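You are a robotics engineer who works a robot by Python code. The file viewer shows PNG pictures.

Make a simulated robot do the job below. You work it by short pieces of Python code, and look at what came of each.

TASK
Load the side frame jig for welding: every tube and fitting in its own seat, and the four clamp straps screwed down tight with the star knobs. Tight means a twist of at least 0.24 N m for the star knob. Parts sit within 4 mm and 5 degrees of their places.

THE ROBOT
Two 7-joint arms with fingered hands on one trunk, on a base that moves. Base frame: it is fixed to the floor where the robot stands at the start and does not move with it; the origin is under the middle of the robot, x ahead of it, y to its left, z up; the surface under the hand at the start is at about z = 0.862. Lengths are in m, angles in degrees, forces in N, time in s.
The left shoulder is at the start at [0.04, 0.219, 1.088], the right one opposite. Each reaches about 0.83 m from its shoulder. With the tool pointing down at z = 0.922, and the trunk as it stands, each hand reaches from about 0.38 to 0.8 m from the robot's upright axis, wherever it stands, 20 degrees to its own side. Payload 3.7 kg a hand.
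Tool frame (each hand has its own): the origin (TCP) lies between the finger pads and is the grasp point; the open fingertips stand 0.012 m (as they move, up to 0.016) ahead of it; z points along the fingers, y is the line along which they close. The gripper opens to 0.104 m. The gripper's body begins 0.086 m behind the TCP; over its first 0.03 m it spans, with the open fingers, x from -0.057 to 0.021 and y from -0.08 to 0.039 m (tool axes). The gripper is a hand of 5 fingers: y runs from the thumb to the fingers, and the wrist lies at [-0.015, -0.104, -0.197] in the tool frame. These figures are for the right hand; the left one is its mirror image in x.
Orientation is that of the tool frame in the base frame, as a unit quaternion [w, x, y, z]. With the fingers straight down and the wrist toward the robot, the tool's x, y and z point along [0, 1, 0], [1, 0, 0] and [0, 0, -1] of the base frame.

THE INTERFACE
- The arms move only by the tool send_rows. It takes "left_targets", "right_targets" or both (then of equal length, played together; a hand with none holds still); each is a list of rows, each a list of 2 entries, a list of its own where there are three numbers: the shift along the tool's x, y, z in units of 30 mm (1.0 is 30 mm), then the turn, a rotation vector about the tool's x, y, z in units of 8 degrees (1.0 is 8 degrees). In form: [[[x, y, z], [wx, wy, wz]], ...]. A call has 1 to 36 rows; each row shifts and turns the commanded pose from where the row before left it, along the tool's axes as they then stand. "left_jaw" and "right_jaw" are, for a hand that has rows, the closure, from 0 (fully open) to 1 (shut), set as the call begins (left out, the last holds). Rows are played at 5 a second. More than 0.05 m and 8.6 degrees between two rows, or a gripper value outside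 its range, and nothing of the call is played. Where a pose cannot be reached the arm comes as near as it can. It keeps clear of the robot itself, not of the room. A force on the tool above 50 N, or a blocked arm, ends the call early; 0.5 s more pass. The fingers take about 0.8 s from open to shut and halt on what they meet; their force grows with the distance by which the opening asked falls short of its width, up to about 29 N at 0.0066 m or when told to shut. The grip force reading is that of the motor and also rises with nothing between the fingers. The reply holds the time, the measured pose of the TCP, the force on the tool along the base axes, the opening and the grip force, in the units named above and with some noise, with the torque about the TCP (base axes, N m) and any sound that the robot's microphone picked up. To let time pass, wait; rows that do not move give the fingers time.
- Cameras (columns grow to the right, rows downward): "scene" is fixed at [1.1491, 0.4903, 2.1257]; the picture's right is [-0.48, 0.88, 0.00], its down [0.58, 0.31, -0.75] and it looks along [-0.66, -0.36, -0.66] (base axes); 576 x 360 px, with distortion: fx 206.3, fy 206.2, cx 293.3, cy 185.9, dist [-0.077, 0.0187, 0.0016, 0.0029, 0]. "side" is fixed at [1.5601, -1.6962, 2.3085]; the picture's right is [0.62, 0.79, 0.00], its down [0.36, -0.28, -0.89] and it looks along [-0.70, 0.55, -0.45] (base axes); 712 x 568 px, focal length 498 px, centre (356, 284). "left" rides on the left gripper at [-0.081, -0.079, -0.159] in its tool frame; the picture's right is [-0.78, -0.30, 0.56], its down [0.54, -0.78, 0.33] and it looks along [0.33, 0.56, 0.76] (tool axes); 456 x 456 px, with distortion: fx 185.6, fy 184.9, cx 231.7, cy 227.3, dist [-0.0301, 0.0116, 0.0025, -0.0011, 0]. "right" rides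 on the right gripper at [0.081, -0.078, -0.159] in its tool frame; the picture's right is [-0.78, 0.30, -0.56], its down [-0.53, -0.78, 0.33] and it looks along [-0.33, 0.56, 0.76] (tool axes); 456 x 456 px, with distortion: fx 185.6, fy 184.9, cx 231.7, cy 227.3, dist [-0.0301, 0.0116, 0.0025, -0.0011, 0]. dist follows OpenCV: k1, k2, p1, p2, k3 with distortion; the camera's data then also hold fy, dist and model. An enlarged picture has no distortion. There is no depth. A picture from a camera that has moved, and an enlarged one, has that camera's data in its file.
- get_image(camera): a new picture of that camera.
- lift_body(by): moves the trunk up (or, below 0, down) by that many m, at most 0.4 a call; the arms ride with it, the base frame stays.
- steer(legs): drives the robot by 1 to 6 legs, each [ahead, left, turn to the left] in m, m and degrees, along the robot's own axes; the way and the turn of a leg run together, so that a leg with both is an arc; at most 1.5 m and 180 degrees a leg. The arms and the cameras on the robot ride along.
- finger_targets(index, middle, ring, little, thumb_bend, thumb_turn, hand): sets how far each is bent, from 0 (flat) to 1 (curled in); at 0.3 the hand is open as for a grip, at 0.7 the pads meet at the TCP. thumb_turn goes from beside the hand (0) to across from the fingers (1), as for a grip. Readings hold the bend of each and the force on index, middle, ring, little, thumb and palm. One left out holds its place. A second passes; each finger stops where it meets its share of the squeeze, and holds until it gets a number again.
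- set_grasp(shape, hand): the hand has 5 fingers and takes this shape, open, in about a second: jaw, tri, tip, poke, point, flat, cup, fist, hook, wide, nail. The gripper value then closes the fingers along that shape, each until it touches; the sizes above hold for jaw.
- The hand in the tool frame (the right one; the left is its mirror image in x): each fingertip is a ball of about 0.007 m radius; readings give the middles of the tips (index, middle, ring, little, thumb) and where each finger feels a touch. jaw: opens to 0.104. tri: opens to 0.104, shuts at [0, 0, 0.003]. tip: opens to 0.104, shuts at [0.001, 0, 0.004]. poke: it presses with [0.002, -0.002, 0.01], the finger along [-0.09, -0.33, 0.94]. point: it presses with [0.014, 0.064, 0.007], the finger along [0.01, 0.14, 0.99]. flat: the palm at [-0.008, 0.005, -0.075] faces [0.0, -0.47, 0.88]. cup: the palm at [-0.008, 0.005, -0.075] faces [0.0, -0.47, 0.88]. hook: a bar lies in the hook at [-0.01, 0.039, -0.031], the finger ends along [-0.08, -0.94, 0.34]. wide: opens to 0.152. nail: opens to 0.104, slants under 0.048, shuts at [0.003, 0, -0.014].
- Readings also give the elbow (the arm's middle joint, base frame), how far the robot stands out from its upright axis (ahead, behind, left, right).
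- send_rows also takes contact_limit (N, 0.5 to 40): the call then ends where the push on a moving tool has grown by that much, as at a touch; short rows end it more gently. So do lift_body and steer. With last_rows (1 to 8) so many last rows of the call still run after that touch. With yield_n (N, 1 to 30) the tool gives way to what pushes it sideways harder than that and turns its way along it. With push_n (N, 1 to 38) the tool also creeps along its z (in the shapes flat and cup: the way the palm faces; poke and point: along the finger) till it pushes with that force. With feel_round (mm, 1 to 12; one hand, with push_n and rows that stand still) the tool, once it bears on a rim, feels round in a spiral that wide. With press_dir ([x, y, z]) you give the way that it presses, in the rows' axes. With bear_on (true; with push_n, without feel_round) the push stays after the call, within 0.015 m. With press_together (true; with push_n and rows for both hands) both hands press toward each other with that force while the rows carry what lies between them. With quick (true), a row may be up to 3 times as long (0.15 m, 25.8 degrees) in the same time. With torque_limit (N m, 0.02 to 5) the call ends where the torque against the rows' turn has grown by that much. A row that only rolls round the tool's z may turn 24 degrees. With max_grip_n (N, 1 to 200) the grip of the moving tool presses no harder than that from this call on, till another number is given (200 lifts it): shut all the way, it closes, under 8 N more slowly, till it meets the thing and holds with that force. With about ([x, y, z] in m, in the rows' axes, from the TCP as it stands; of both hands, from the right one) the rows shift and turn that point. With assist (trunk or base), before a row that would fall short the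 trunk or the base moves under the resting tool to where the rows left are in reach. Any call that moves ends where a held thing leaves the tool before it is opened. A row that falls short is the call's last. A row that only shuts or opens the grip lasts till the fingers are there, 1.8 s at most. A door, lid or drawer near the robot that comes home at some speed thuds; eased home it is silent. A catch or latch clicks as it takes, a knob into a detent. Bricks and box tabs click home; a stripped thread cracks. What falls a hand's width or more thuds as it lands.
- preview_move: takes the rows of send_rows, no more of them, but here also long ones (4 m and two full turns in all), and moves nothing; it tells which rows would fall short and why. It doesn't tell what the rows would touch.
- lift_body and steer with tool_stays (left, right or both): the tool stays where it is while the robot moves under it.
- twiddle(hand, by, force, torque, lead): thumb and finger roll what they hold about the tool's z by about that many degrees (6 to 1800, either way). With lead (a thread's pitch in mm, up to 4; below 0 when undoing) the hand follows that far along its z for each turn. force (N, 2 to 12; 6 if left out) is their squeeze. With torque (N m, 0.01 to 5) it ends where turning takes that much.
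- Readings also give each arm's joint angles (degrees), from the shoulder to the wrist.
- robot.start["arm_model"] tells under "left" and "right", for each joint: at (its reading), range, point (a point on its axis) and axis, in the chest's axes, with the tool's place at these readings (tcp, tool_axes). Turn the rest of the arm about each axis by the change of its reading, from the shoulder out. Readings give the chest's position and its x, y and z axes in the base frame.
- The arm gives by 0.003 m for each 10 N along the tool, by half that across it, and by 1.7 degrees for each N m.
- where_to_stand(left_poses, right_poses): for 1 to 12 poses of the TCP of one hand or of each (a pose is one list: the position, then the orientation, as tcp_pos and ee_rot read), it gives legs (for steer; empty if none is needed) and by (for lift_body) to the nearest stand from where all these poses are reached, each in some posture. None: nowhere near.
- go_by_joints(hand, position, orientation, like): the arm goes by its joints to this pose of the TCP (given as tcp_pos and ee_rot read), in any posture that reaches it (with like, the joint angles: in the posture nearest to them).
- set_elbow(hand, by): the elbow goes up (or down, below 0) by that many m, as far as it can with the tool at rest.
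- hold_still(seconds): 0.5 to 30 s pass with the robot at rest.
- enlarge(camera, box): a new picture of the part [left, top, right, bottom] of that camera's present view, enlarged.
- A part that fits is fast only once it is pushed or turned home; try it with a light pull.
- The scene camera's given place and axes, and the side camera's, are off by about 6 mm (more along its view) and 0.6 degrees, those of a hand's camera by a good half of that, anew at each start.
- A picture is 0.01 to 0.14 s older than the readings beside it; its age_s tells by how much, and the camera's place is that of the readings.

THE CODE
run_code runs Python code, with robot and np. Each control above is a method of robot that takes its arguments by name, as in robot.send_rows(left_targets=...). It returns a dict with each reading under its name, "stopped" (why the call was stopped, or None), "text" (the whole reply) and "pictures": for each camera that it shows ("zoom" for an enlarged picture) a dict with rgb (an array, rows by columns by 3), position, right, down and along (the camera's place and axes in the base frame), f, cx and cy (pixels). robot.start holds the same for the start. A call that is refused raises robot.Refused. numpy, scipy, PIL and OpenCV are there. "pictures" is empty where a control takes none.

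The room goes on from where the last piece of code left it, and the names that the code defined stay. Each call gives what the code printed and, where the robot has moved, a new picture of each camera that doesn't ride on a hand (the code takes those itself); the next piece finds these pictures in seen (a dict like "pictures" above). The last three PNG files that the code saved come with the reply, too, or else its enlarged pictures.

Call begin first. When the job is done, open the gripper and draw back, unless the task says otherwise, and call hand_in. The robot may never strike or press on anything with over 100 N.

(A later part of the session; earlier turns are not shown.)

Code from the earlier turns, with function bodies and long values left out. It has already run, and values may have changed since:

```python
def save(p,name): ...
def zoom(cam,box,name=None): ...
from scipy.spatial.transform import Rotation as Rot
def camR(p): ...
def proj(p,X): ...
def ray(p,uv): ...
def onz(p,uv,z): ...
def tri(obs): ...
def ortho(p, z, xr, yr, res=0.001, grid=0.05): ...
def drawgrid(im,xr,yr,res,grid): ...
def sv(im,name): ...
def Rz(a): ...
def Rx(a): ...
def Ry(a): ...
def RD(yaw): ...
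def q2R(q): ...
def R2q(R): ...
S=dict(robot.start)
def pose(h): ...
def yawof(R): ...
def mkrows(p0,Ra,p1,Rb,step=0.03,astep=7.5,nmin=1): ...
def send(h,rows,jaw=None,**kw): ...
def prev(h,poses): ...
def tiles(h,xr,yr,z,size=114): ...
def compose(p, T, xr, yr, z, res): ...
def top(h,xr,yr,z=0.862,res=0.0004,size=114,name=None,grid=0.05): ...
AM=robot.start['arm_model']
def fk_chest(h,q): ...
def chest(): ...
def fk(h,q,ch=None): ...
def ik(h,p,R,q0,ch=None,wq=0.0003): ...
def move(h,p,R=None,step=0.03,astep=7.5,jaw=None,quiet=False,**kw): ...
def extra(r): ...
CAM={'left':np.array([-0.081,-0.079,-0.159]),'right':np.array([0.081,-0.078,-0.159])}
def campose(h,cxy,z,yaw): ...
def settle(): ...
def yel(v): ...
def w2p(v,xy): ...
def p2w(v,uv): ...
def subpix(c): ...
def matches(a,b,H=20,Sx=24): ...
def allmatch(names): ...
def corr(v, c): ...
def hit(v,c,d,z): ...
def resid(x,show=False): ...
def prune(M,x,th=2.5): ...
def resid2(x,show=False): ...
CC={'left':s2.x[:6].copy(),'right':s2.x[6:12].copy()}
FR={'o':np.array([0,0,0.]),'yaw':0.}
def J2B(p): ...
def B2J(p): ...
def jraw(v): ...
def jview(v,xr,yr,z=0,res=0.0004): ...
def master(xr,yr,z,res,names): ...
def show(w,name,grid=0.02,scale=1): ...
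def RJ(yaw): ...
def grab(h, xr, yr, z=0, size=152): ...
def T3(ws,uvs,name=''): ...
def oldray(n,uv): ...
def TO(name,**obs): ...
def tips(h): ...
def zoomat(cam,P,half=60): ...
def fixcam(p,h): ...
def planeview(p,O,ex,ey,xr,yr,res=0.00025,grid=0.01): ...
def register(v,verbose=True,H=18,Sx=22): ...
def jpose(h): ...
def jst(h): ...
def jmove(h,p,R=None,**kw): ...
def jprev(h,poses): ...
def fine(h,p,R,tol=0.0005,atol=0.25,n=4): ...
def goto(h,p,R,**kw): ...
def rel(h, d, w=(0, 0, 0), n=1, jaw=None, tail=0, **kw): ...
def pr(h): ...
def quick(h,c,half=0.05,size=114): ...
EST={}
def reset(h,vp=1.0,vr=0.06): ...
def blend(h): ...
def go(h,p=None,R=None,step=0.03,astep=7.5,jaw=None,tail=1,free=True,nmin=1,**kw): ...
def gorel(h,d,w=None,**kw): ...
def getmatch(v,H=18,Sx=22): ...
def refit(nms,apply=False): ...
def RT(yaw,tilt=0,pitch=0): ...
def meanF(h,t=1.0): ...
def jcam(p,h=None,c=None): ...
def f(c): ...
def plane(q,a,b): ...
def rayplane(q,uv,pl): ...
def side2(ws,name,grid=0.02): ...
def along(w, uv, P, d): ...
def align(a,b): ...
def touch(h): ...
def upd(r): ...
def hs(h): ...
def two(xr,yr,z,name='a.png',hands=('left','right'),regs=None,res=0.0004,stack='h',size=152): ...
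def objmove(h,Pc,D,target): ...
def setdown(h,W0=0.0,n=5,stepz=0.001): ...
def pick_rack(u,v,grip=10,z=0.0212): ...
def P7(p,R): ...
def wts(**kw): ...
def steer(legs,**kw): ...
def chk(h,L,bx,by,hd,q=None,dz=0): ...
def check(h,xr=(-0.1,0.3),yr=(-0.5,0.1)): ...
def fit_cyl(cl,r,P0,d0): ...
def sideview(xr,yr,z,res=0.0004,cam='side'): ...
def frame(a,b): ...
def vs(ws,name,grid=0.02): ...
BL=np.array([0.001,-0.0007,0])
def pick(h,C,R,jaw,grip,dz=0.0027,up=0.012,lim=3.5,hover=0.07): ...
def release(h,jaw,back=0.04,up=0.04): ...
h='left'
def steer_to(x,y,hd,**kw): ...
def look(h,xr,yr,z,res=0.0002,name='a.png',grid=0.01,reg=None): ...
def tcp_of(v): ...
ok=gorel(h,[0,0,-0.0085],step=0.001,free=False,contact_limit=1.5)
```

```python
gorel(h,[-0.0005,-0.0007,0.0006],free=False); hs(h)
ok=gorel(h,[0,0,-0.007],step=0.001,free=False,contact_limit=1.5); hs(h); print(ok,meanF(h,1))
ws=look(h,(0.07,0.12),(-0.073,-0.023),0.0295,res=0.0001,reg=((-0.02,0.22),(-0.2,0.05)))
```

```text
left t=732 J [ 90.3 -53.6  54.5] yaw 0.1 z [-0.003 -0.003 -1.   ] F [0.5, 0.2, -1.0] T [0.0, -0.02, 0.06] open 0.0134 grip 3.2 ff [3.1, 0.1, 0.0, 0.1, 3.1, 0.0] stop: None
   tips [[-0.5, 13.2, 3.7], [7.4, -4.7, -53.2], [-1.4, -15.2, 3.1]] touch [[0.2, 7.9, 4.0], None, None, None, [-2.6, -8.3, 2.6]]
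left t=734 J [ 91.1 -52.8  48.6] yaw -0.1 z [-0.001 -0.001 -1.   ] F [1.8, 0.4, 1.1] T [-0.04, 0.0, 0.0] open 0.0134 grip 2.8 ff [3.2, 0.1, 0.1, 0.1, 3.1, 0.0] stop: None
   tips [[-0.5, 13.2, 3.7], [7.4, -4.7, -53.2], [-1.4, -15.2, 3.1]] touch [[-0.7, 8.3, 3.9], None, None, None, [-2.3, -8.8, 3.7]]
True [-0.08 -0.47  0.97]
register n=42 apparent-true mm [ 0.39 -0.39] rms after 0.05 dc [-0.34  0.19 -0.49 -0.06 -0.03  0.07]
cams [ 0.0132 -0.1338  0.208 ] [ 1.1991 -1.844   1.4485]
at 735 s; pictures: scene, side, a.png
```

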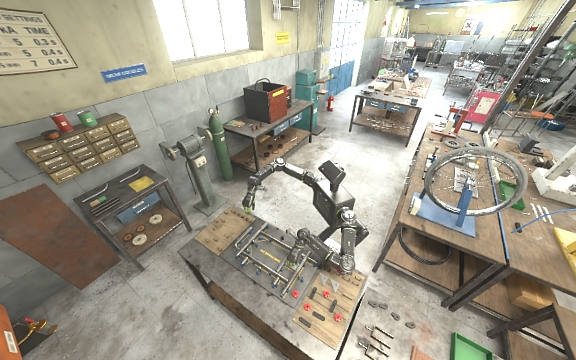

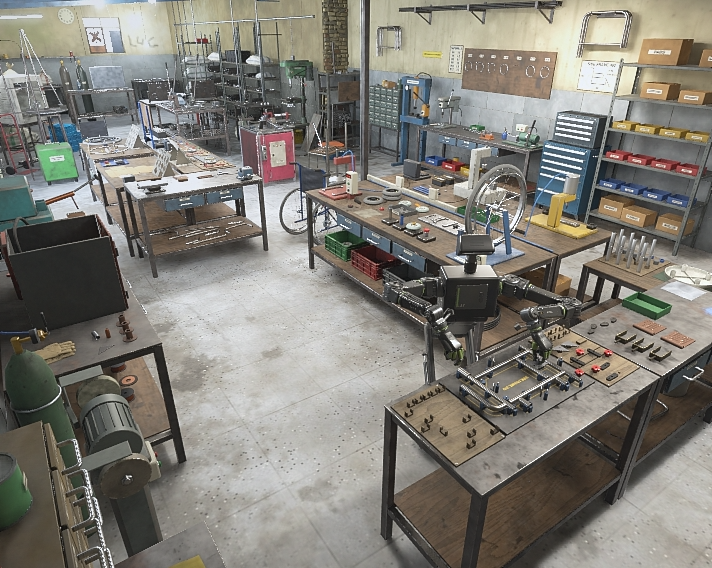

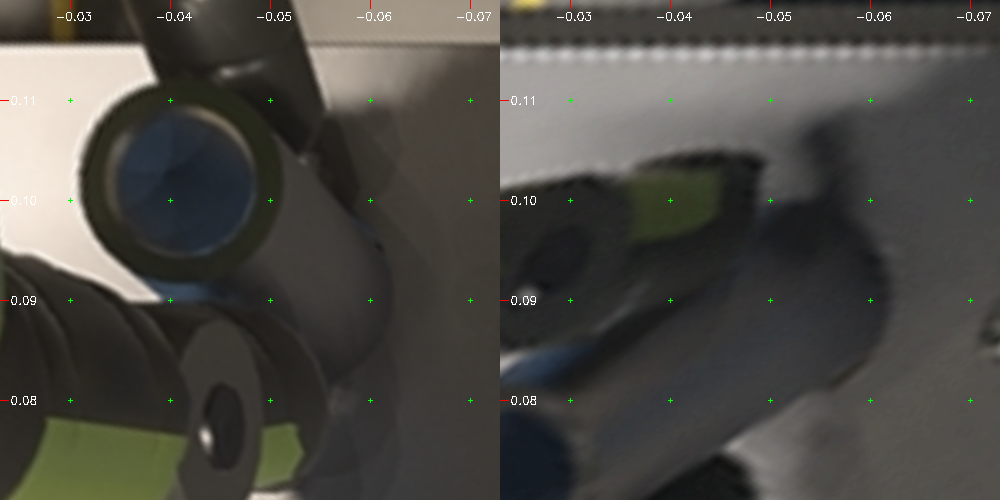

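```python
gorel(h,[0,0,-0.0007],free=False); print(meanF(h,1)); hs(h)
gorel(h,[0,0,0.0005],free=False)
go(h,jaw=0.7,tail=3); hs(h); gorel(h,[0,0,0.035],step=0.005,contact_limit=2.5); gorel(h,[0,0,0.02])
ws=look(h,(0.05,0.13),(-0.093,-0.013),0.054,res=0.00016,reg=((-0.02,0.22),(-0.2,0.05)))
```

```text
[ 0.84 -0.1   1.84]
left t=736 J [ 90.7 -53.   48.2] yaw 0.0 z [ 0.    -0.003 -1.   ] F [0.7, -0.2, 2.5] T [0.01, -0.01, 0.04] open 0.0133 grip 3.2 ff [3.8, 0.1, 0.0, 0.0, 3.1, 0.0] stop: None
   tips [[-1.5, 14.0, 4.2], [7.4, -4.7, -53.2], [-1.4, -15.2, 3.1]] touch [[-0.7, 9.0, 4.1], None, None, None, [-1.9, -9.5, 2.8]]
left t=738 J [ 90.2 -53.9  47.1] yaw 0.0 z [ 0.    -0.003 -1.   ] F [-0.2, -0.6, -0.3] T [0.02, 0.03, 0.0] open 0.0305 grip 0.0 ff [0.0, 0.1, 0.0, 0.1, 0.0, 0.1] stop: None
   tips [[-0.6, 23.2, 3.8], [7.8, -3.8, -48.2], [-0.1, -24.1, 3.3]] touch [None, None, None, None, None]
register n=48 apparent-true mm [ 0.7  -0.19] rms after 0.03 dc [ 0.15 -0.55  0.1  -0.23  0.05  0.08]
cams [ 0.0143 -0.1345  0.2629] [ 1.1991 -1.844   1.4485]
at 741 s; pictures: scene, side, a.png
```

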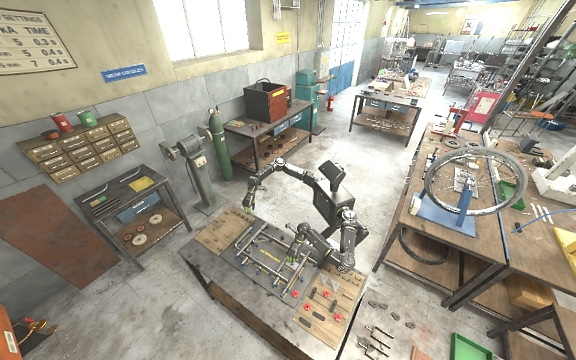

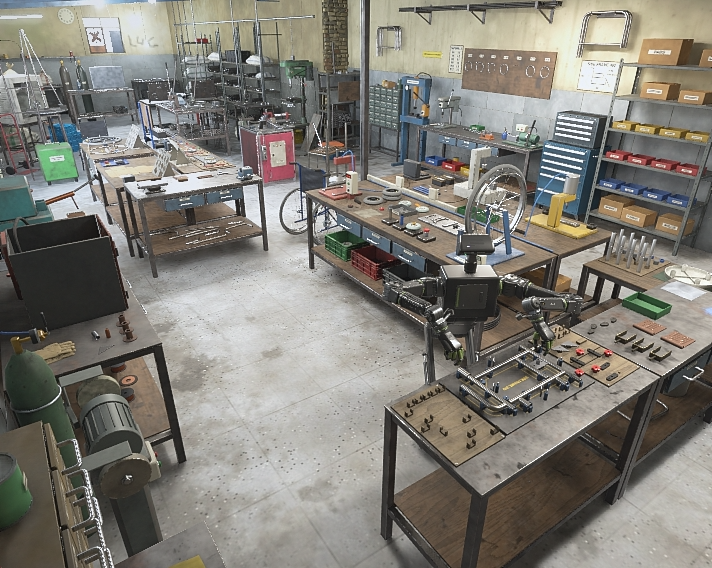

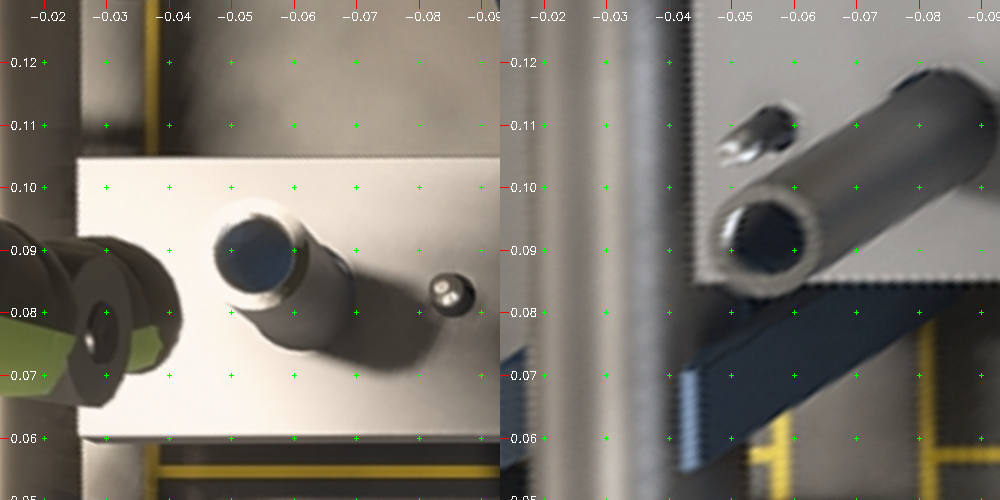

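```python
T3(ws,[(256,254),(267,239)],'bush top')
print(go(h,[0.10,0.24,0.12],RD(0))); hs(h)
ws=look(h,(0.02,0.12),(0.10,0.27),0.017,res=0.00025,reg=((-0.02,0.22),(-0.1,0.05)))
```

```text
bush top   [ 90.1 -53.1  51.9] res [0. 0.]
True
left t=744 J [ 99.6 241.2 121.2] yaw -0.1 z [ 0.004  0.002 -1.   ] F [0.1, 0.0, -0.1] T [0.0, 0.03, -0.01] open 0.0305 grip 0.0 ff [0.0, 0.0, 0.0, 0.1, 0.0, 0.0] stop: None
   tips [[-0.6, 23.2, 3.8], [7.8, -3.8, -48.2], [-0.1, -24.1, 3.3]] touch [None, None, None, None, None]
register: too few 1
cams [0.0208 0.1605 0.2781] [ 1.1991 -1.844   1.4485]
at 744 s; pictures: scene, side, a.png
```

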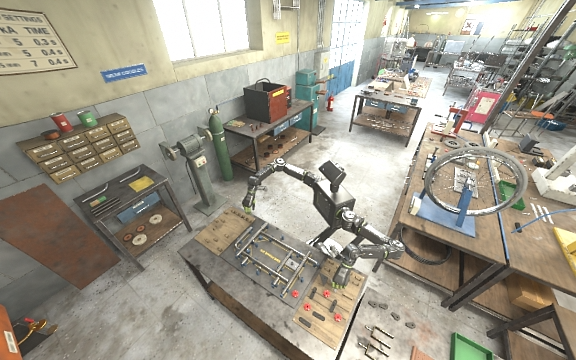

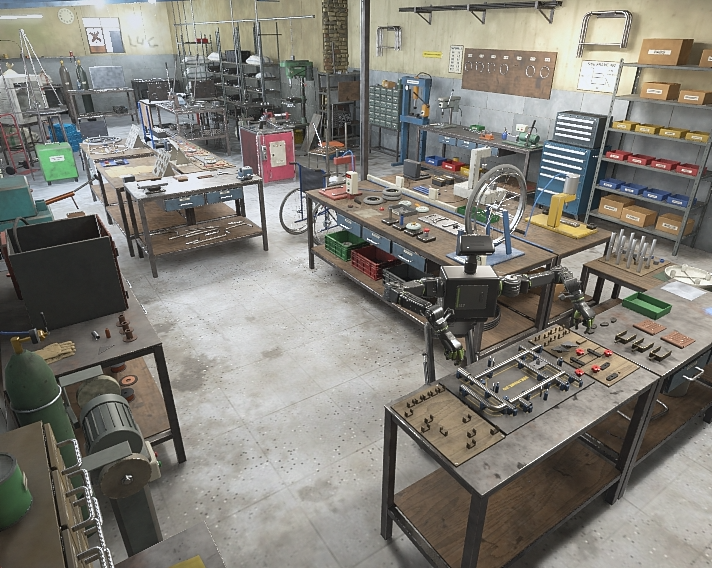

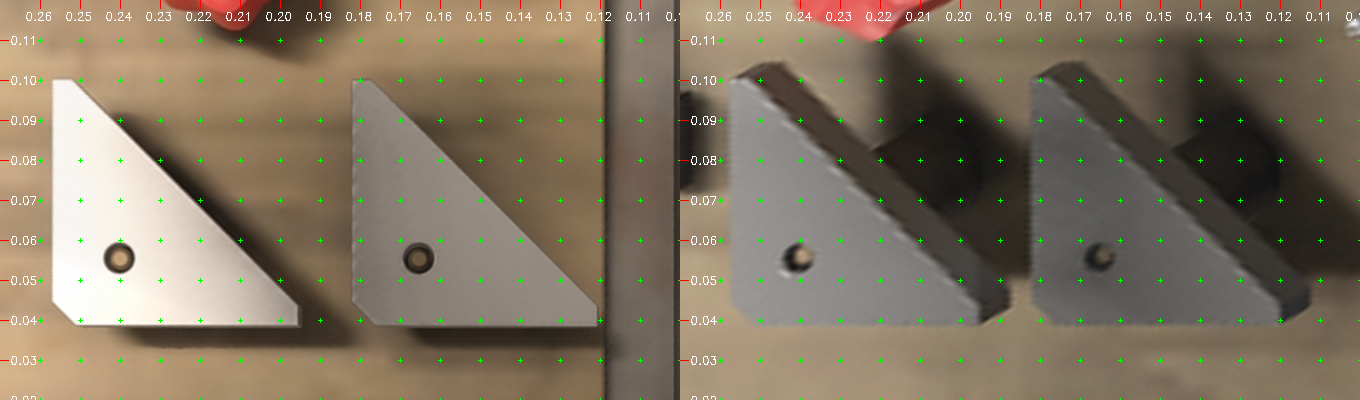

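```python
GB=np.array([0.0293,-0.3659,0.045]); GT=np.array([0.1706,-0.3658,0.045])
G1=np.array([0.0556,0.2402,0.019]); G2=np.array([0.0556,0.1654,0.019])
print(jprev(h,[(G1+[0,0,0.06],RD(-45)),(G1,RD(-45)),(G2+[0,0,0.06],RD(-45)),(G2,RD(-45))]))
print(np.array(AM['left']['range']))
for st in [(0.045,0.10,-35),(0.045,0.0,-35),(0.045,-0.1,-35),(0.045,-0.2,-20),(0.045,-0.3,-10),(0.045,-0.4,0)]:
    print(st); chk('left',[(GB+[0,0,0.08],RD(0)),(GB+[0,0,0.08],RT(45,-20)),(GB,RT(45,-20)),(GT+[0,0,0.08],RT(90,-20)),(GT+[0,0,0.08],RT(135,-20)),(GT,RT(135,-20))],*st)
```

```text
every row is in reach
[[ -66.  170.]
 [ -23.  147.]
 [-147.  147.]
 [   2.  144.]
 [-164.  164.]
 [-115.  115.]
 [-172.  172.]]
(0.045, 0.1, -35)
   [ 0.029 -0.366  0.125] [  99.   17.  -83.   98.   64. -110.  104.] err 0.000 elbow [0.5  0.14 1.14]
   [ 0.029 -0.366  0.125] [ 100.   15.  -83.   80.   87. -114.  139.] err 0.000 elbow [0.49 0.13 1.15]
   [ 0.029 -0.366  0.045] [  93.   16.  -87.   84.   82. -108.  142.] err 0.000 elbow [0.5  0.13 1.11]
   [ 0.171 -0.366  0.125] [ 101.   -5.  -88.   14.   81. -114.  138.] err 0.000 elbow [0.43 0.04 1.15]
   [ 0.171 -0.366  0.125] [ 102.   -9. -146.    3.  147. -114.  171.] err 0.229 elbow [0.42 0.03 1.14]
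   [ 0.171 -0.366  0.045] [  95.   -9. -146.    3.  147. -108.  171.] err 0.205 elbow [0.42 0.03 1.1 ]
(0.045, 0.0, -35)
   [ 0.029 -0.366  0.125] [  99.   34.  -81.  119.   68. -114.  108.] err 0.000 elbow [0.52 0.13 1.13]
   [ 0.029 -0.366  0.125] [ 102.   33.  -84.  102.   93. -114.  145.] err 0.000 elbow [0.51 0.13 1.15]
   [ 0.029 -0.366  0.045] [  94.   34.  -89.  106.   86. -107.  147.] err 0.000 elbow [0.52 0.13 1.11]
   [ 0.171 -0.366  0.125] [ 104.   25.  -93.   62.   93. -114.  157.] err 0.000 elbow [0.51 0.09 1.16]
   [ 0.171 -0.366  0.125] [ 110.    3. -146.   22.  147. -114.  171.] err 0.329 elbow [ 0.46 -0.01  1.18]
   [ 0.171 -0.366  0.045] [ 107.    7. -146.   34.  147. -101.  171.] err 0.390 elbow [0.47 0.01 1.17]
(0.045, -0.1, -35)
   [ 0.029 -0.366  0.125] [  98.   52.  -76.  135.   72. -114.  106.] err 0.000 elbow [0.51 0.13 1.12]
   [ 0.029 -0.366  0.125] [ 105.   51.  -84.  119.   97. -114.  143.] err 0.000 elbow [0.51 0.13 1.15]
   [ 0.029 -0.366  0.045] [  96.   52.  -90.  123.   87. -106.  145.] err 0.000 elbow [0.51 0.13 1.11]
   [ 0.171 -0.366  0.125] [ 107.   43.  -95.   82.   95. -114.  159.] err 0.000 elbow [0.51 0.09 1.16]
   [ 0.171 -0.366  0.125] [ 127.   26. -146.   62.  141.  -99.  171.] err 0.407 elbow [0.47 0.02 1.25]
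   [ 0.171 -0.366  0.045] [ 120.   28. -146.   65.  139.  -90.  171.] err 0.452 elbow [0.49 0.02 1.22]
(0.045, -0.2, -20)
   [ 0.029 -0.366  0.125] [  97.   55.  -75.  135.   70. -105.   90.] err 0.000 elbow [0.43 0.16 1.12]
   [ 0.029 -0.366  0.125] [ 101.   49.  -79.  118.   92. -114.  128.] err 0.000 elbow [0.44 0.13 1.13]
   [ 0.029 -0.366  0.045] [  92.   51.  -85.  122.   82. -107.  130.] err 0.000 elbow [0.44 0.14 1.1 ]
   [ 0.171 -0.366  0.125] [ 104.   36.  -90.   78.   90. -114.  147.] err 0.000 elbow [0.46 0.06 1.15]
   [ 0.171 -0.366  0.125] [ 129.   19. -146.   67.  140.  -93.  171.] err 0.078 elbow [ 0.42 -0.    1.27]
   [ 0.171 -0.366  0.045] [ 121.   20. -146.   69.  138.  -85.  171.] err 0.154 elbow [ 0.44 -0.    1.23]
(0.045, -0.3, -10)
   [ 0.029 -0.366  0.125] [ 94.  64. -72. 134.  70. -94.  72.] err 0.000 elbow [0.32 0.15 1.11]
   [ 0.029 -0.366  0.125] [  97.   53.  -75.  117.   87. -113.  112.] err 0.000 elbow [0.36 0.11 1.12]
   [ 0.029 -0.366  0.045] [  88.   56.  -80.  121.   78. -105.  114.] err 0.000 elbow [0.36 0.12 1.09]
   [ 0.171 -0.366  0.125] [ 101.   35.  -86.   75.   84. -114.  133.] err 0.000 elbow [0.41 0.03 1.14]
   [ 0.171 -0.366  0.125] [ 119.   27. -122.   66.  118. -102.  171.] err 0.000 elbow [ 0.4  -0.01  1.22]
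   [ 0.171 -0.366  0.045] [ 117.   25. -134.   70.  123.  -88.  171.] err 0.000 elbow [ 0.41 -0.02  1.21]
(0.045, -0.4, 0)
   [ 0.029 -0.366  0.125] [ 91.  68. -71. 125.  73. -84.  53.] err 0.000 elbow [0.22 0.11 1.1 ]
   [ 0.029 -0.366  0.125] [  96.   55.  -76.  109.   83. -109.   92.] err 0.000 elbow [0.28 0.07 1.12]
   [ 0.029 -0.366  0.045] [  88.   57.  -80.  113.   75. -100.   95.] err 0.000 elbow [0.27 0.07 1.09]
   [ 0.171 -0.366  0.125] [  98.   30.  -81.   65.   75. -113.  116.] err 0.000 elbow [ 0.37 -0.04  1.13]
   [ 0.171 -0.366  0.125] [ 104.   25.  -95.   54.   93. -114.  158.] err 0.000 elbow [ 0.37 -0.07  1.16]
   [ 0.171 -0.366  0.045] [  97.   28.  -96.   59.   92. -107.  162.] err 0.000 elbow [ 0.37 -0.05  1.12]
at 744 s; pictures: scene, side
```

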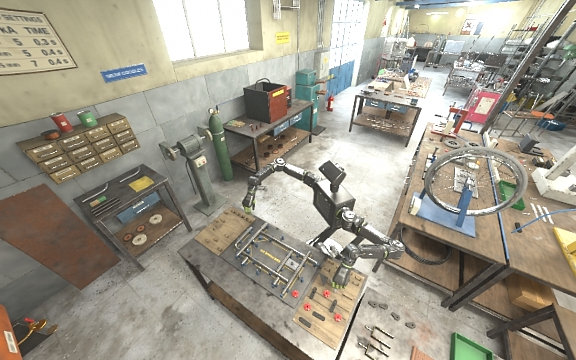

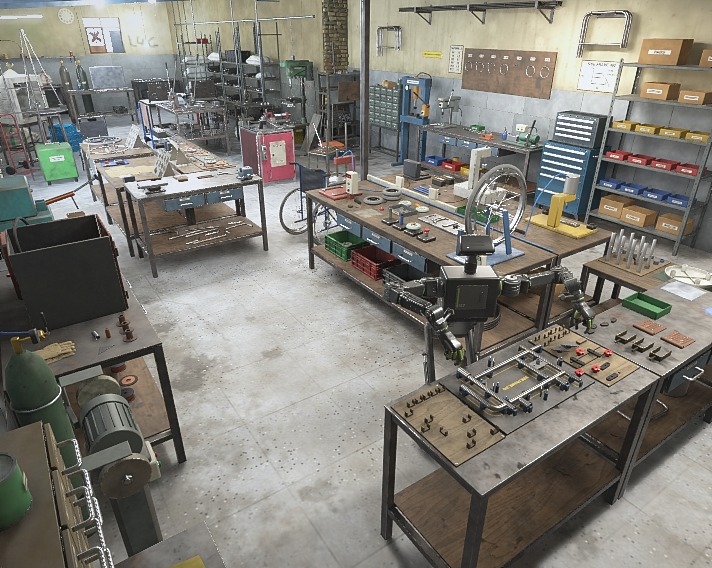

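```python
for st in [(0.045,0.05,-35),(0.045,-0.1,-20),(0.045,-0.25,-10),(0.045,-0.4,0),(0.045,-0.45,5)]:
    print(st); chk('left',[(GB+[0,0,0.05],RD(0)),(GB+[0,0,0.05],RT(45,-20)),(GB,RT(45,-20)),(GT+[0,0,0.05],RT(90,-20)),(GT+[0,0,0.05],RT(135,-20)),(GT,RT(135,-20))],*st,dz=0.11)
print('pick'); 
for st in [(0.045,0.23,-35),(0.045,0.05,-35),(0.045,0.05,-20)]:
    print(st); chk('left',[(G1+[0,0,0.06],RD(-45)),(G1,RD(-45)),(G2,RD(-45))],*st,dz=0.11)
```

```text
(0.045, 0.05, -35)
   [ 0.029 -0.366  0.095] [  78.   26.  -85.  111.   45. -108.  109.] err 0.000 elbow [0.51 0.14 1.14]
   [ 0.029 -0.366  0.095] [  75.   24.  -74.   96.   67. -114.  142.] err 0.000 elbow [0.5  0.13 1.13]
   [ 0.029 -0.366  0.045] [  71.   24.  -78.   94.   62. -109.  142.] err 0.000 elbow [0.5  0.13 1.1 ]
   [ 0.171 -0.366  0.095] [  80.   15.  -71.   53.   65. -112.  155.] err 0.000 elbow [0.49 0.08 1.15]
   [ 0.171 -0.366  0.095] [  87.   -9.   86.    3.  -89. -108.  171.] err 0.177 elbow [0.45 0.   1.19]
   [ 0.171 -0.366  0.045] [  83.   -9.   87.    4.  -90. -103.  171.] err 0.150 elbow [0.44 0.   1.16]
(0.045, -0.1, -20)
   [ 0.029 -0.366  0.095] [  75.   35.  -84.  126.   42. -104.  100.] err 0.000 elbow [0.46 0.16 1.13]
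   [ 0.029 -0.366  0.095] [  72.   30.  -73.  110.   66. -114.  133.] err 0.000 elbow [0.46 0.13 1.12]
   [ 0.029 -0.366  0.045] [  68.   31.  -77.  108.   60. -109.  133.] err 0.000 elbow [0.46 0.14 1.1 ]
   [ 0.171 -0.366  0.095] [  77.   19.  -70.   68.   63. -114.  149.] err 0.000 elbow [0.47 0.07 1.13]
   [ 0.171 -0.366  0.095] [  84.    3.  -74.   27.   73. -114.  171.] err 0.353 elbow [ 0.45 -0.02  1.17]
   [ 0.171 -0.366  0.045] [  72.    3.  -52.   34.   49. -114.  171.] err 0.287 elbow [ 0.45 -0.01  1.11]
(0.045, -0.25, -10)
   [ 0.029 -0.366  0.095] [ 75.  55. -84. 134.  43. -88.  85.] err 0.000 elbow [0.36 0.17 1.15]
   [ 0.029 -0.366  0.095] [  75.   46.  -77.  118.   67. -106.  119.] err 0.000 elbow [0.38 0.13 1.14]
   [ 0.029 -0.366  0.045] [  70.   46.  -80.  117.   61. -100.  119.] err 0.000 elbow [0.38 0.13 1.12]
   [ 0.171 -0.366  0.095] [  78.   29.  -74.   75.   66. -110.  138.] err 0.000 elbow [0.42 0.04 1.15]
   [ 0.171 -0.366  0.095] [  79.   22.  -72.   58.   74. -114.  171.] err 0.202 elbow [0.43 0.01 1.15]
   [ 0.171 -0.366  0.045] [  68.   20.  -61.   60.   61. -114.  171.] err 0.124 elbow [0.42 0.   1.1 ]
(0.045, -0.4, 0)
   [ 0.029 -0.366  0.095] [ 72.  70. -80. 128.  50. -67.  60.] err 0.000 elbow [0.21 0.11 1.16]
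   [ 0.029 -0.366  0.095] [ 77.  57. -78. 114.  67. -95.  95.] err 0.000 elbow [0.27 0.07 1.16]
   [ 0.029 -0.366  0.045] [ 72.  57. -81. 112.  62. -90.  96.] err 0.000 elbow [0.27 0.07 1.14]
   [ 0.171 -0.366  0.095] [  80.   32.  -76.   69.   64. -104.  120.] err 0.000 elbow [ 0.36 -0.03  1.16]
   [ 0.171 -0.366  0.095] [  79.   26.  -71.   59.   68. -113.  160.] err 0.000 elbow [ 0.37 -0.06  1.15]
   [ 0.171 -0.366  0.045] [  74.   26.  -72.   57.   67. -107.  160.] err 0.000 elbow [ 0.37 -0.06  1.13]
(0.045, -0.45, 5)
   [ 0.029 -0.366  0.095] [ 73.  70. -80. 121.  55. -62.  49.] err 0.000 elbow [0.16 0.07 1.17]
   [ 0.029 -0.366  0.095] [ 78.  56. -79. 107.  67. -92.  86.] err 0.000 elbow [0.23 0.04 1.16]
   [ 0.029 -0.366  0.045] [ 73.  56. -82. 106.  63. -86.  87.] err 0.000 elbow [0.23 0.04 1.15]
   [ 0.171 -0.366  0.095] [  82.   29.  -77.   61.   64. -100.  111.] err 0.000 elbow [ 0.34 -0.07  1.16]
   [ 0.171 -0.366  0.095] [  80.   22.  -70.   49.   63. -111.  150.] err 0.000 elbow [ 0.35 -0.1   1.15]
   [ 0.171 -0.366  0.045] [  75.   21.  -71.   47.   62. -106.  149.] err 0.000 elbow [ 0.35 -0.11  1.13]
pick
(0.045, 0.23, -35)
   [0.056 0.24  0.079] [  88.  120. -102.  121.   94.  -42.  -18.] err 0.000 elbow [0.25 0.7  1.2 ]
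   [0.056 0.24  0.019] [  88.  116. -114.  118.   90.  -31.  -18.] err 0.000 elbow [0.27 0.7  1.2 ]
   [0.056 0.165 0.019] [  94.  108. -119.  125.   67.  -33.   11.] err 0.000 elbow [0.31 0.68 1.18]
(0.045, 0.05, -35)
   [0.056 0.24  0.079] [ 105.  130. -103.   93.  110.  -67.  -56.] err 0.000 elbow [0.2  0.52 1.14]
   [0.056 0.24  0.019] [ 110.  131. -114.   90.  109.  -61.  -62.] err 0.000 elbow [0.2  0.52 1.12]
   [0.056 0.165 0.019] [ 108.  130. -117.  104.  102.  -52.  -47.] err 0.000 elbow [0.2  0.52 1.13]
(0.045, 0.05, -20)
   [0.056 0.24  0.079] [  96.  106. -105.   91.  118.  -55.  -54.] err 0.000 elbow [0.2  0.56 1.19]
   [0.056 0.24  0.019] [  95.  102. -116.   88.  125.  -45.  -63.] err 0.000 elbow [0.22 0.55 1.19]
   [0.056 0.165 0.019] [  92.  101. -115.  101.  112.  -37.  -45.] err 0.000 elbow [0.23 0.55 1.19]
at 744 s; pictures: none, as the robot has not moved
```

```python
r=upd(robot.lift_body(by=0.11)); settle(); reset('left'); reset('right'); print(extra(r),S['chest position'])
upd(robot.set_grasp(shape='tri',hand='left')); go(h,jaw=0.44,tail=2)
dg=np.array([1,-1,0])/2**0.5
T_=np.array([0.0556,0.2402,0.0188])+0.0018*dg
print(go(h,T_+[0,0,0.07],RD(-45))); go(h,T_+[0,0,0.025],step=0.01); hs(h)
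print(go(h,T_,step=0.0035,contact_limit=2.5)); hs(h); print(S['left_joint angles'],S['left_elbow'])
ws=look(h,(0.015,0.115),(0.18,0.28),0.017,res=0.0002)
```

```text
[0.0486, 0.2316, 1.2017]
True
left t=752 J [ 58.2 238.6  44.1] yaw -45.2 z [ 0.  0. -1.] F [-0.2, 0.9, 0.1] T [0.02, -0.01, 0.03] open 0.0585 grip 0.0 ff [0.0, 0.1, 0.1, 0.0, 0.0, 0.0] stop: None
   tips [[-7.5, 37.1, 3.5], [9.3, 36.2, 3.8], [-0.6, -37.4, 2.9]] touch [None, None, None, None, None]
True
left t=754 J [ 58.8 240.3  18.4] yaw -45.1 z [ 0.  0. -1.] F [0.3, 0.2, -0.1] T [-0.03, 0.0, -0.02] open 0.0585 grip 0.2 ff [0.1, 0.1, 0.1, 0.1, 0.1, 0.0] stop: None
   tips [[-7.5, 37.1, 3.5], [9.3, 36.2, 3.8], [-0.6, -37.4, 2.9]] touch [None, None, None, None, None]
[84.5, 116.8, -110.6, 118.4, 91.5, -30.5, -18.4] [0.2723, 0.6956, 1.199]
cams [-0.0539  0.2379  0.1794] [ 1.1991 -1.844   1.4485]
at 754 s; pictures: scene, side, a.png
```

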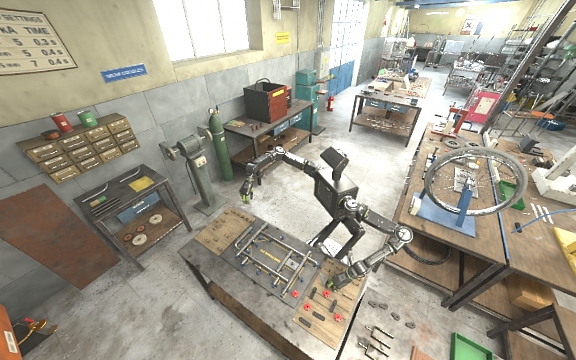

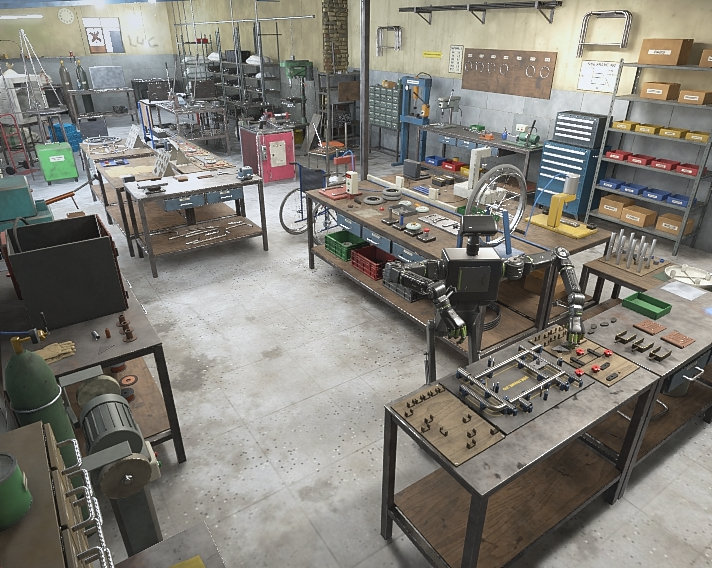

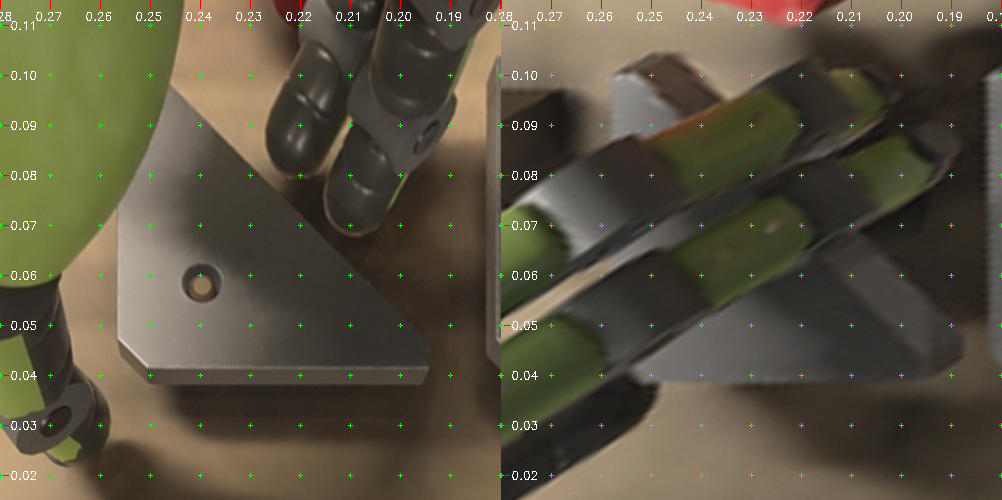

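```python
v=ws[0]['v']; P,R=pose(h); print(R.T@(v['position']-P), R.T@v['Rcam'], CAM)
```

```text
[-0.0826 -0.0787 -0.1611] [[-0.6577  0.4007 -0.6379]
 [-0.4308 -0.8947 -0.1179]
 [-0.618   0.1972  0.761 ]] {'left': array([-0.081, -0.079, -0.159]), 'right': array([ 0.081, -0.078, -0.159])}
at 754 s; pictures: none, as the robot has not moved
```

```python
Ps=[];Rs=[]
for i in range(16): settle(); P,R=pose(h); Ps.append(P); Rs.append(R)
Pm=np.mean(Ps,0); Rm=Rot.from_matrix(Rs).mean().as_matrix()
Q=[robot.get_image(camera=h)['pictures'][h] for i in range(24)]
cp=np.mean([q['position'] for q in Q],0); cR=Rot.from_matrix([camR(q) for q in Q]).mean().as_matrix()
MNT={h:(Rm.T@(cp-Pm), cR@Rm)}; print(MNT, np.std(Ps,0), np.std([q['position'] for q in Q],0))
def tool_of(v):
    # tool pose (jig coords) consistent with the (registered) view v
    t,M=MNT[v['hand']]; R=v['Rcam'].T@M; P=v['position']-R@CAM[v['hand']]
    o,Rw=corr(v,CC[v['hand']]+v.get('dc',np.zeros(6))); o0,Rw0=corr(v,CC[v['hand']]); dR=Rw@Rw0.T
    return B2J(o+dR@(P-o0)), Rz(FR['yaw']).T@dR@R
Pt,Rt=tool_of(v); print(Pt,B2J(Pm),yawof(Rt))
hole=np.r_[p2w(ws[0],(202,283)),0.017]; print('hole in tool',(Rt.T@(hole-Pt)*1e3).round(1))
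```

```text
{'left': (array([-0.0828, -0.0786, -0.1611]), array([[-0.7758, -0.2962,  0.5572],
       [ 0.5352, -0.7767,  0.3323],
       [ 0.3344,  0.556 ,  0.761 ]]))} [0. 0. 0.] [0. 0. 0.]
[0.0579 0.2388 0.0205] [0.0591 0.2403 0.0184] -45.0954664978715
hole in tool [ 0.9 -0.2  3.5]
at 762 s; pictures: scene, side
```

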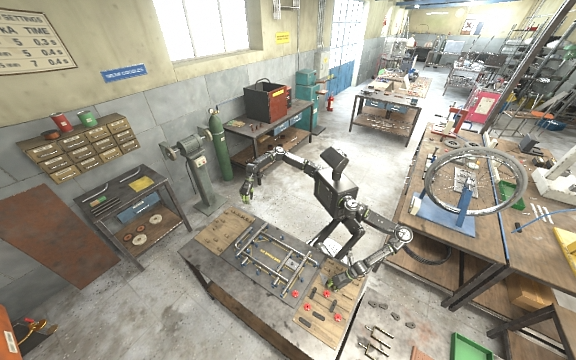

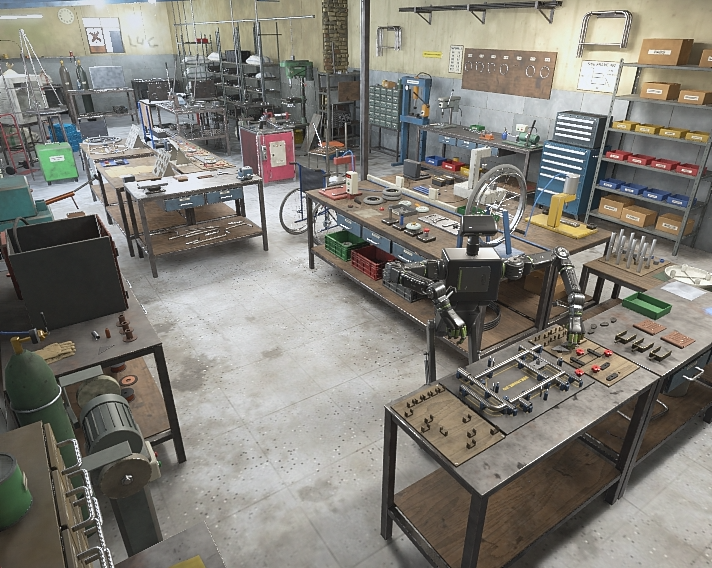

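```python
R=EST[h]['R']; gorel(h,R@np.array([0.0007,0.0022,0]),free=False)
go(h,jaw=0.52,tail=2); go(h,jaw=1,tail=4,max_grip_n=4); hs(h); print(meanF(h,1)); hs(h)
ws=look(h,(0.015,0.115),(0.18,0.28),0.017,res=0.0002)
```

```text
left t=766 J [ 59.1 239.1  18.8] yaw -45.1 z [ 0.  0. -1.] F [0.7, -0.3, -0.8] T [-0.02, 0.02, -0.02] open 0.0401 grip 4.0 ff [1.7, 2.1, 0.1, 0.0, 3.9, 0.0] stop: None
   tips [[-9.4, 25.9, 4.2], [8.4, 26.0, 3.6], [-0.6, -27.9, 4.0]] touch [[-8.7, 21.4, 3.6], [9.0, 21.5, 4.2], None, None, [0.7, -22.8, 2.6]]
[ 0.09 -0.22 -0.24]
left t=767 J [ 59.1 239.   18.8] yaw -45.1 z [ 0.  0. -1.] F [0.2, 0.1, 0.0] T [0.0, -0.02, -0.02] open 0.0396 grip 3.7 ff [1.7, 2.1, 0.0, 0.1, 3.6, 0.0] stop: None
   tips [[-9.4, 25.9, 4.2], [8.4, 26.0, 3.6], [-0.6, -27.9, 4.0]] touch [[-9.3, 21.3, 3.4], [8.7, 21.1, 4.1], None, None, [-0.2, -21.8, 3.5]]
cams [-0.053   0.2368  0.1778] [ 1.1991 -1.844   1.4485]
at 767 s; pictures: scene, side, a.png
```

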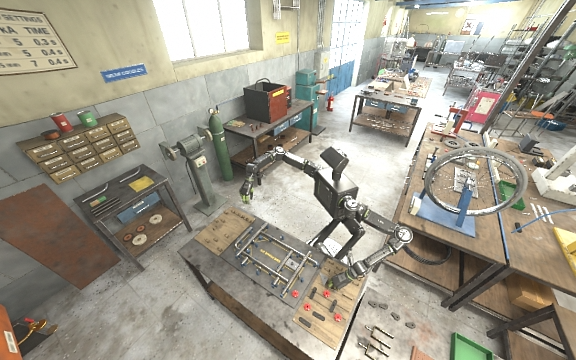

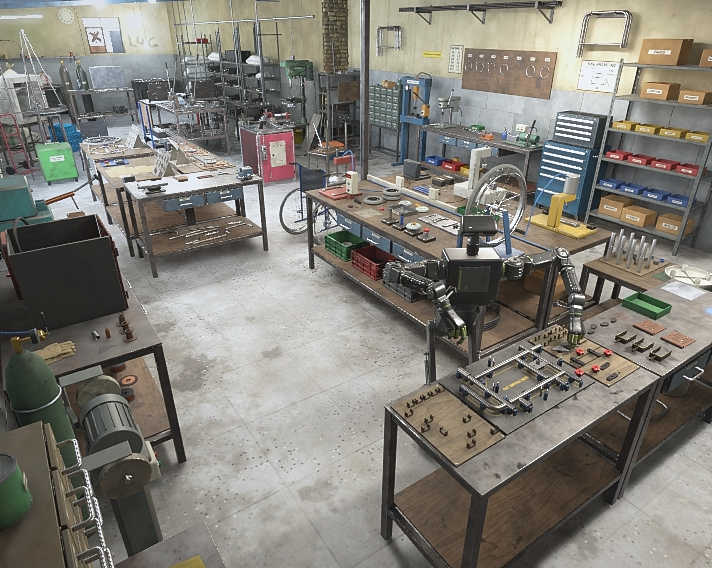

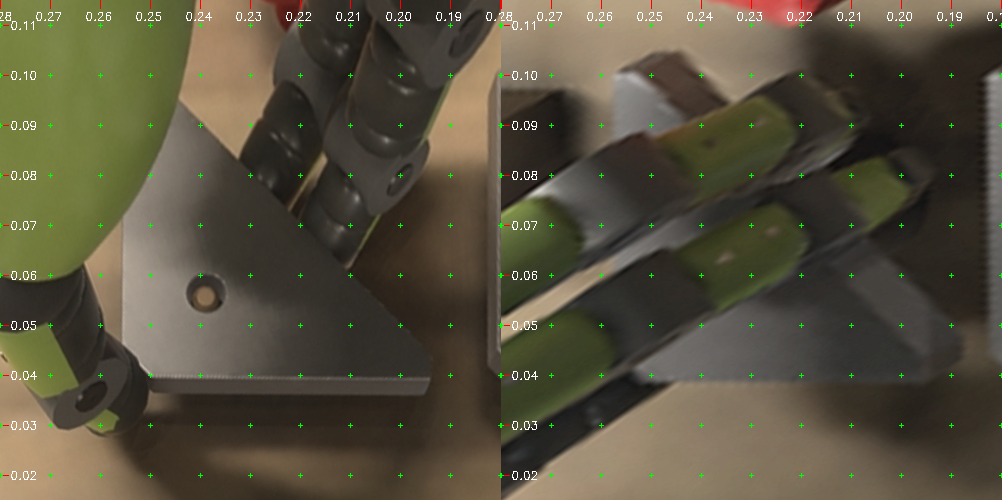

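```python
Pt,Rt=tool_of(ws[0]['v']); hole=np.r_[p2w(ws[0],(205,293)),0.017]; print('hole in tool',(Rt.T@(hole-Pt)*1e3).round(1),Pt)
go(h,jaw=1,tail=2,max_grip_n=5.5)
gorel(h,[0,0,0.012],step=0.002,free=False); print(meanF(h,1)); hs(h)
gorel(h,[0,0,0.04],step=0.008); hs(h)
def toolview(h,xr,yr,z,res=0.0002,name=None,grid=0.01):
    # view of the plane z (tool frame); picture up = +y tool, left = +x tool
    t,M=CAM[h],MNT[h][1]
    p=robot.get_image(camera=h)['pictures'][h]
    Rt=camR(p).T@M; Pt=np.array(p['position'])-Rt@t
    c=np.array([[x,y,z] for x in xr for y in yr])@Rt.T+Pt; uv=proj(p,c); lo=uv.min(0)-3; hi=uv.max(0)+3; s=max(hi-lo); m=(lo+hi)/2
    q=zoom(h,[int(m[0]-s/2),int(m[1]-s/2),int(m[0]+s/2),int(m[1]+s/2)])
    Rt=camR(q).T@M; Pt=np.array(q['position'])-Rt@t
    o,Rw=corr(dict(position=np.array(q['position']),Rcam=camR(q)),CC[h])
    # pseudo frame: u = tool y, v = tool x, up = -tool z
    A=np.array([[0,1,0],[1,0,0],[0,0,-1.]])
    o=A@Rt.T@(o-Pt); Rw=A@Rt.T@Rw
    q=dict(q,position=o,right=Rw[:,0],down=Rw[:,1],along=Rw[:,2])
    w=compose(q,[],yr,xr,-z,res)
    if name: show(w,name,grid=grid)
    return w
wt=toolview(h,(-0.05,0.05),(-0.04,0.04),0.0018,0.000125,'a.png')
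```

```text
hole in tool [-0.5 -2.6  1.7] [0.0586 0.2375 0.0187]
[-0.01 -0.07 -1.09]
left t=770 J [ 60.3 239.3  30.6] yaw -45.1 z [ 0.  0. -1.] F [0.0, -0.1, -0.7] T [0.0, -0.01, 0.0] open 0.0389 grip 5.2 ff [2.2, 2.7, 0.1, 0.0, 4.9, 0.0] stop: None
   tips [[-9.1, 26.1, 3.7], [7.5, 25.4, 4.4], [0.4, -28.3, 2.9]] touch [[-8.5, 21.4, 3.3], [7.9, 21.0, 3.8], None, None, [-0.6, -21.9, 3.0]]
left t=772 J [ 58.7 238.7  70.7] yaw -45.1 z [ 0.  0. -1.] F [0.7, 0.6, -1.4] T [0.01, 0.02, -0.01] open 0.0389 grip 5.2 ff [2.5, 2.2, 0.1, 0.0, 4.6, 0.0] stop: None
   tips [[-9.1, 26.1, 3.7], [7.5, 25.4, 4.4], [-0.3, -28.3, 2.6]] touch [[-8.3, 20.8, 4.4], [8.1, 20.5, 4.1], None, None, [-0.7, -22.1, 2.7]]
at 772 s; pictures: scene, side, a.png
```

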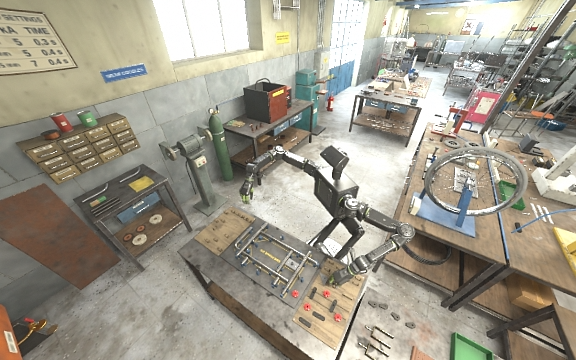

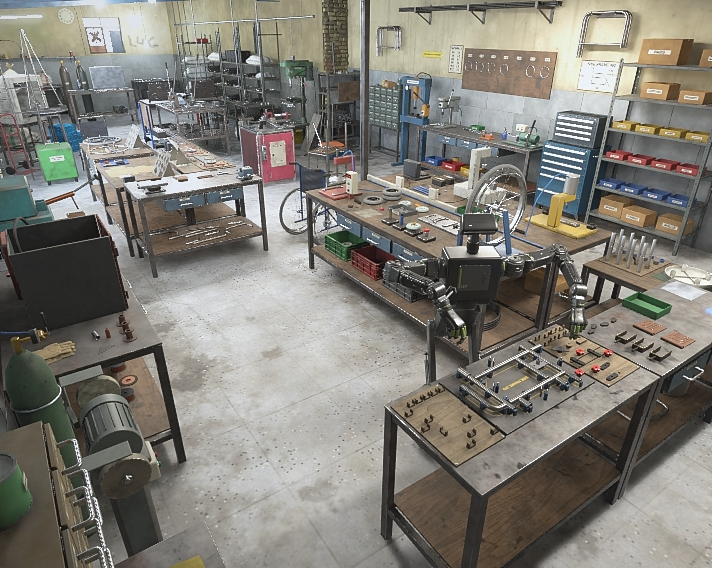

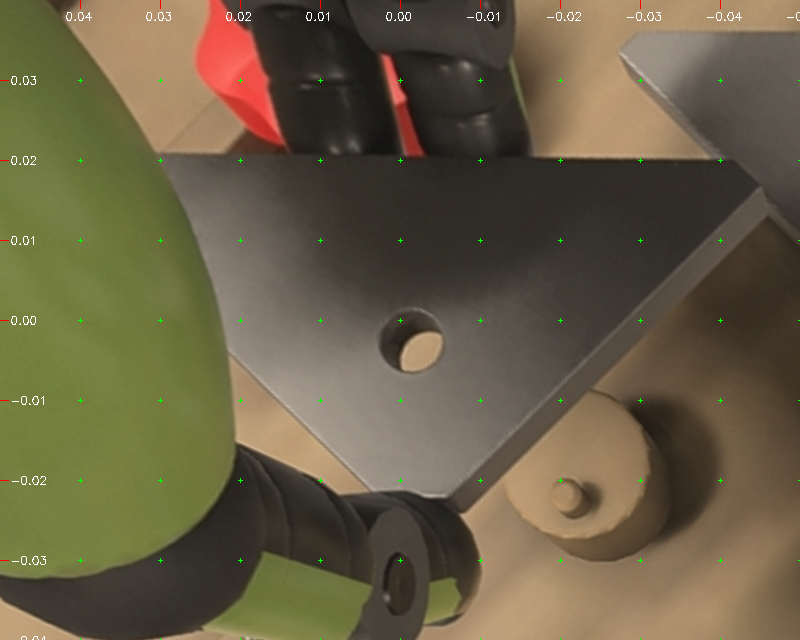

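```python
HG=np.array([-0.0012,-0.0026,0.0018])
gorel(h,[0,0,0.05],step=0.015)
print(go(h,[0.10,0.10,0.12],RD(0),step=0.02,astep=5)); hs(h)
steer_to(0.045,-0.25,-10); hs(h); hs('right')
Rg=RT(45,-20)@Rz(0.0)
print(jprev(h,[(GB+[0,0,0.07],RD(45)),(GB+[0,0,0.04],Rg),(GB,Rg)]))
```

```text
True
left t=776 J [ 99.2 100.3 120. ] yaw -0.5 z [ 0.    -0.006 -1.   ] F [-1.0, -0.1, -0.3] T [0.01, -0.02, -0.02] open 0.0379 grip 6.0 ff [2.4, 2.3, 0.0, 0.0, 4.8, 0.1] stop: None
   tips [[-9.1, 26.1, 3.7], [9.3, 25.9, 3.9], [0.2, -27.6, 2.5]] touch [[-8.8, 21.1, 4.4], [9.2, 20.6, 4.0], None, None, [0.4, -22.3, 3.7]]
steer:  [0.0492, -0.2471, -9.9]
left t=780 J [  28.7 -160.4  120.1] yaw 25.4 z [-0.    -0.004 -1.   ] F [-1.0, 0.0, -1.8] T [0.02, -0.02, -0.01] open 0.0382 grip 5.4 ff [2.4, 2.3, 0.1, 0.0, 4.9, 0.2] stop: None
   tips [[-7.7, 25.9, 3.6], [8.3, 26.0, 5.2], [0.2, -27.6, 2.5]] touch [[-7.9, 21.2, 4.1], [7.8, 21.7, 4.3], None, None, [-0.4, -21.6, 3.0]]
right t=780 J [ 152.8 -755.9  260.3] yaw 35.7 z [ 0.003  0.001 -1.   ] F [0.7, -0.4, 0.5] T [0.02, -0.02, 0.03] open 0.0317 grip 0.0 ff [0.1, 0.0, 0.0, 0.1, 0.0, 0.0] stop: None
   tips [[9.0, 22.3, 3.6], [-8.7, 24.2, 3.7], [0.1, -24.8, 2.7]] touch [None, None, None, None, None]
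every row is in reach
at 780 s; pictures: scene, side
```

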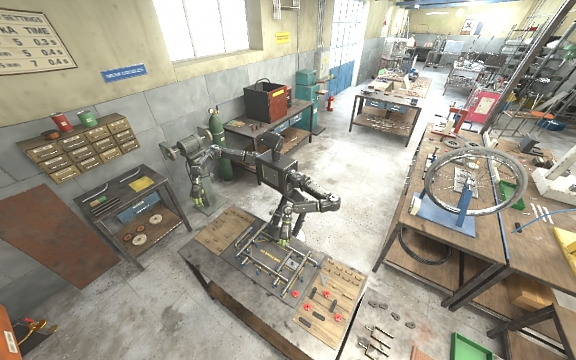

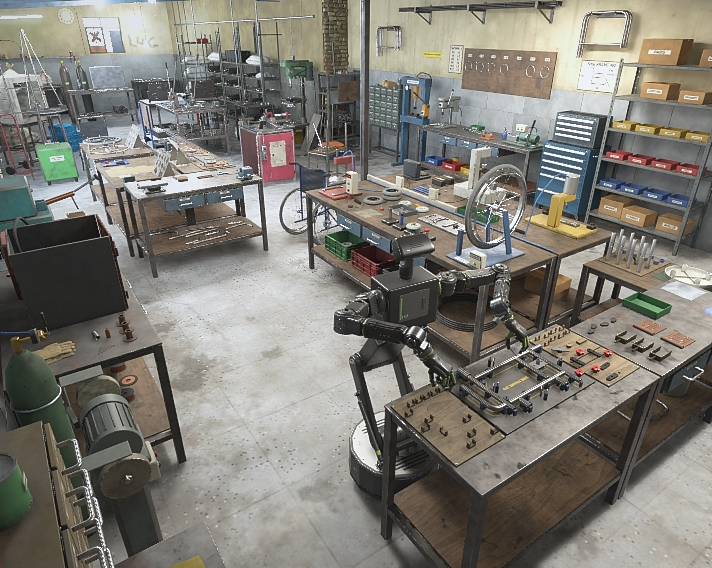

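```python
Rg=RT(45.8,-20)
HB=HG+[0,0,0.005]
def tcp_for(pt,Rr,local): return np.array(pt)+BL-Rr@local
pinGB=np.array([0.0293,-0.3659,0.034])
Tg=tcp_for(pinGB,Rg,HB); print(Tg)
print(go(h,Tg+[0,0,0.07],RD(45.8),step=0.02,astep=5)); print(go(h,Tg+[0,0,0.04],Rg,step=0.01,astep=4)); print(go(h,Tg+[0,0,0.012],step=0.005,contact_limit=2)); hs(h); print(S['left_joint angles'])
ws=look(h,(-0.02,0.09),(-0.41,-0.30),0.034,res=0.0002,reg=((-0.03,0.22),(-0.46,-0.25)))
wt=toolview(h,(-0.05,0.05),(-0.04,0.04),0.0018,0.000125,'b.png')
```

```text
[ 0.0328 -0.3623  0.0395]
True
True
True
left t=786 J [  32.4 -361.3   51.7] yaw 46.0 z [-0.241 -0.243 -0.94 ] F [-0.4, -0.5, -0.5] T [-0.02, 0.02, 0.0] open 0.0389 grip 5.5 ff [2.0, 3.3, 0.0, 0.1, 4.8, 0.0] stop: None
   tips [[-8.2, 26.2, 3.2], [9.5, 25.6, 3.9], [0.2, -27.6, 2.5]] touch [[-8.0, 21.5, 3.4], [9.2, 21.4, 4.8], None, None, [-0.3, -22.5, 2.3]]
[85.0, 45.8, -98.1, 116.8, 67.4, -91.0, 125.1]
register n=29 apparent-true mm [-0.46 -0.71] rms after 0.04 dc [-0.33 -0.32 -0.79  0.02  0.01  0.  ]
cams [ 0.078  -0.4314  0.2283] [ 1.1991 -1.844   1.4485]
at 786 s; pictures: scene, side, a.png, b.png
```

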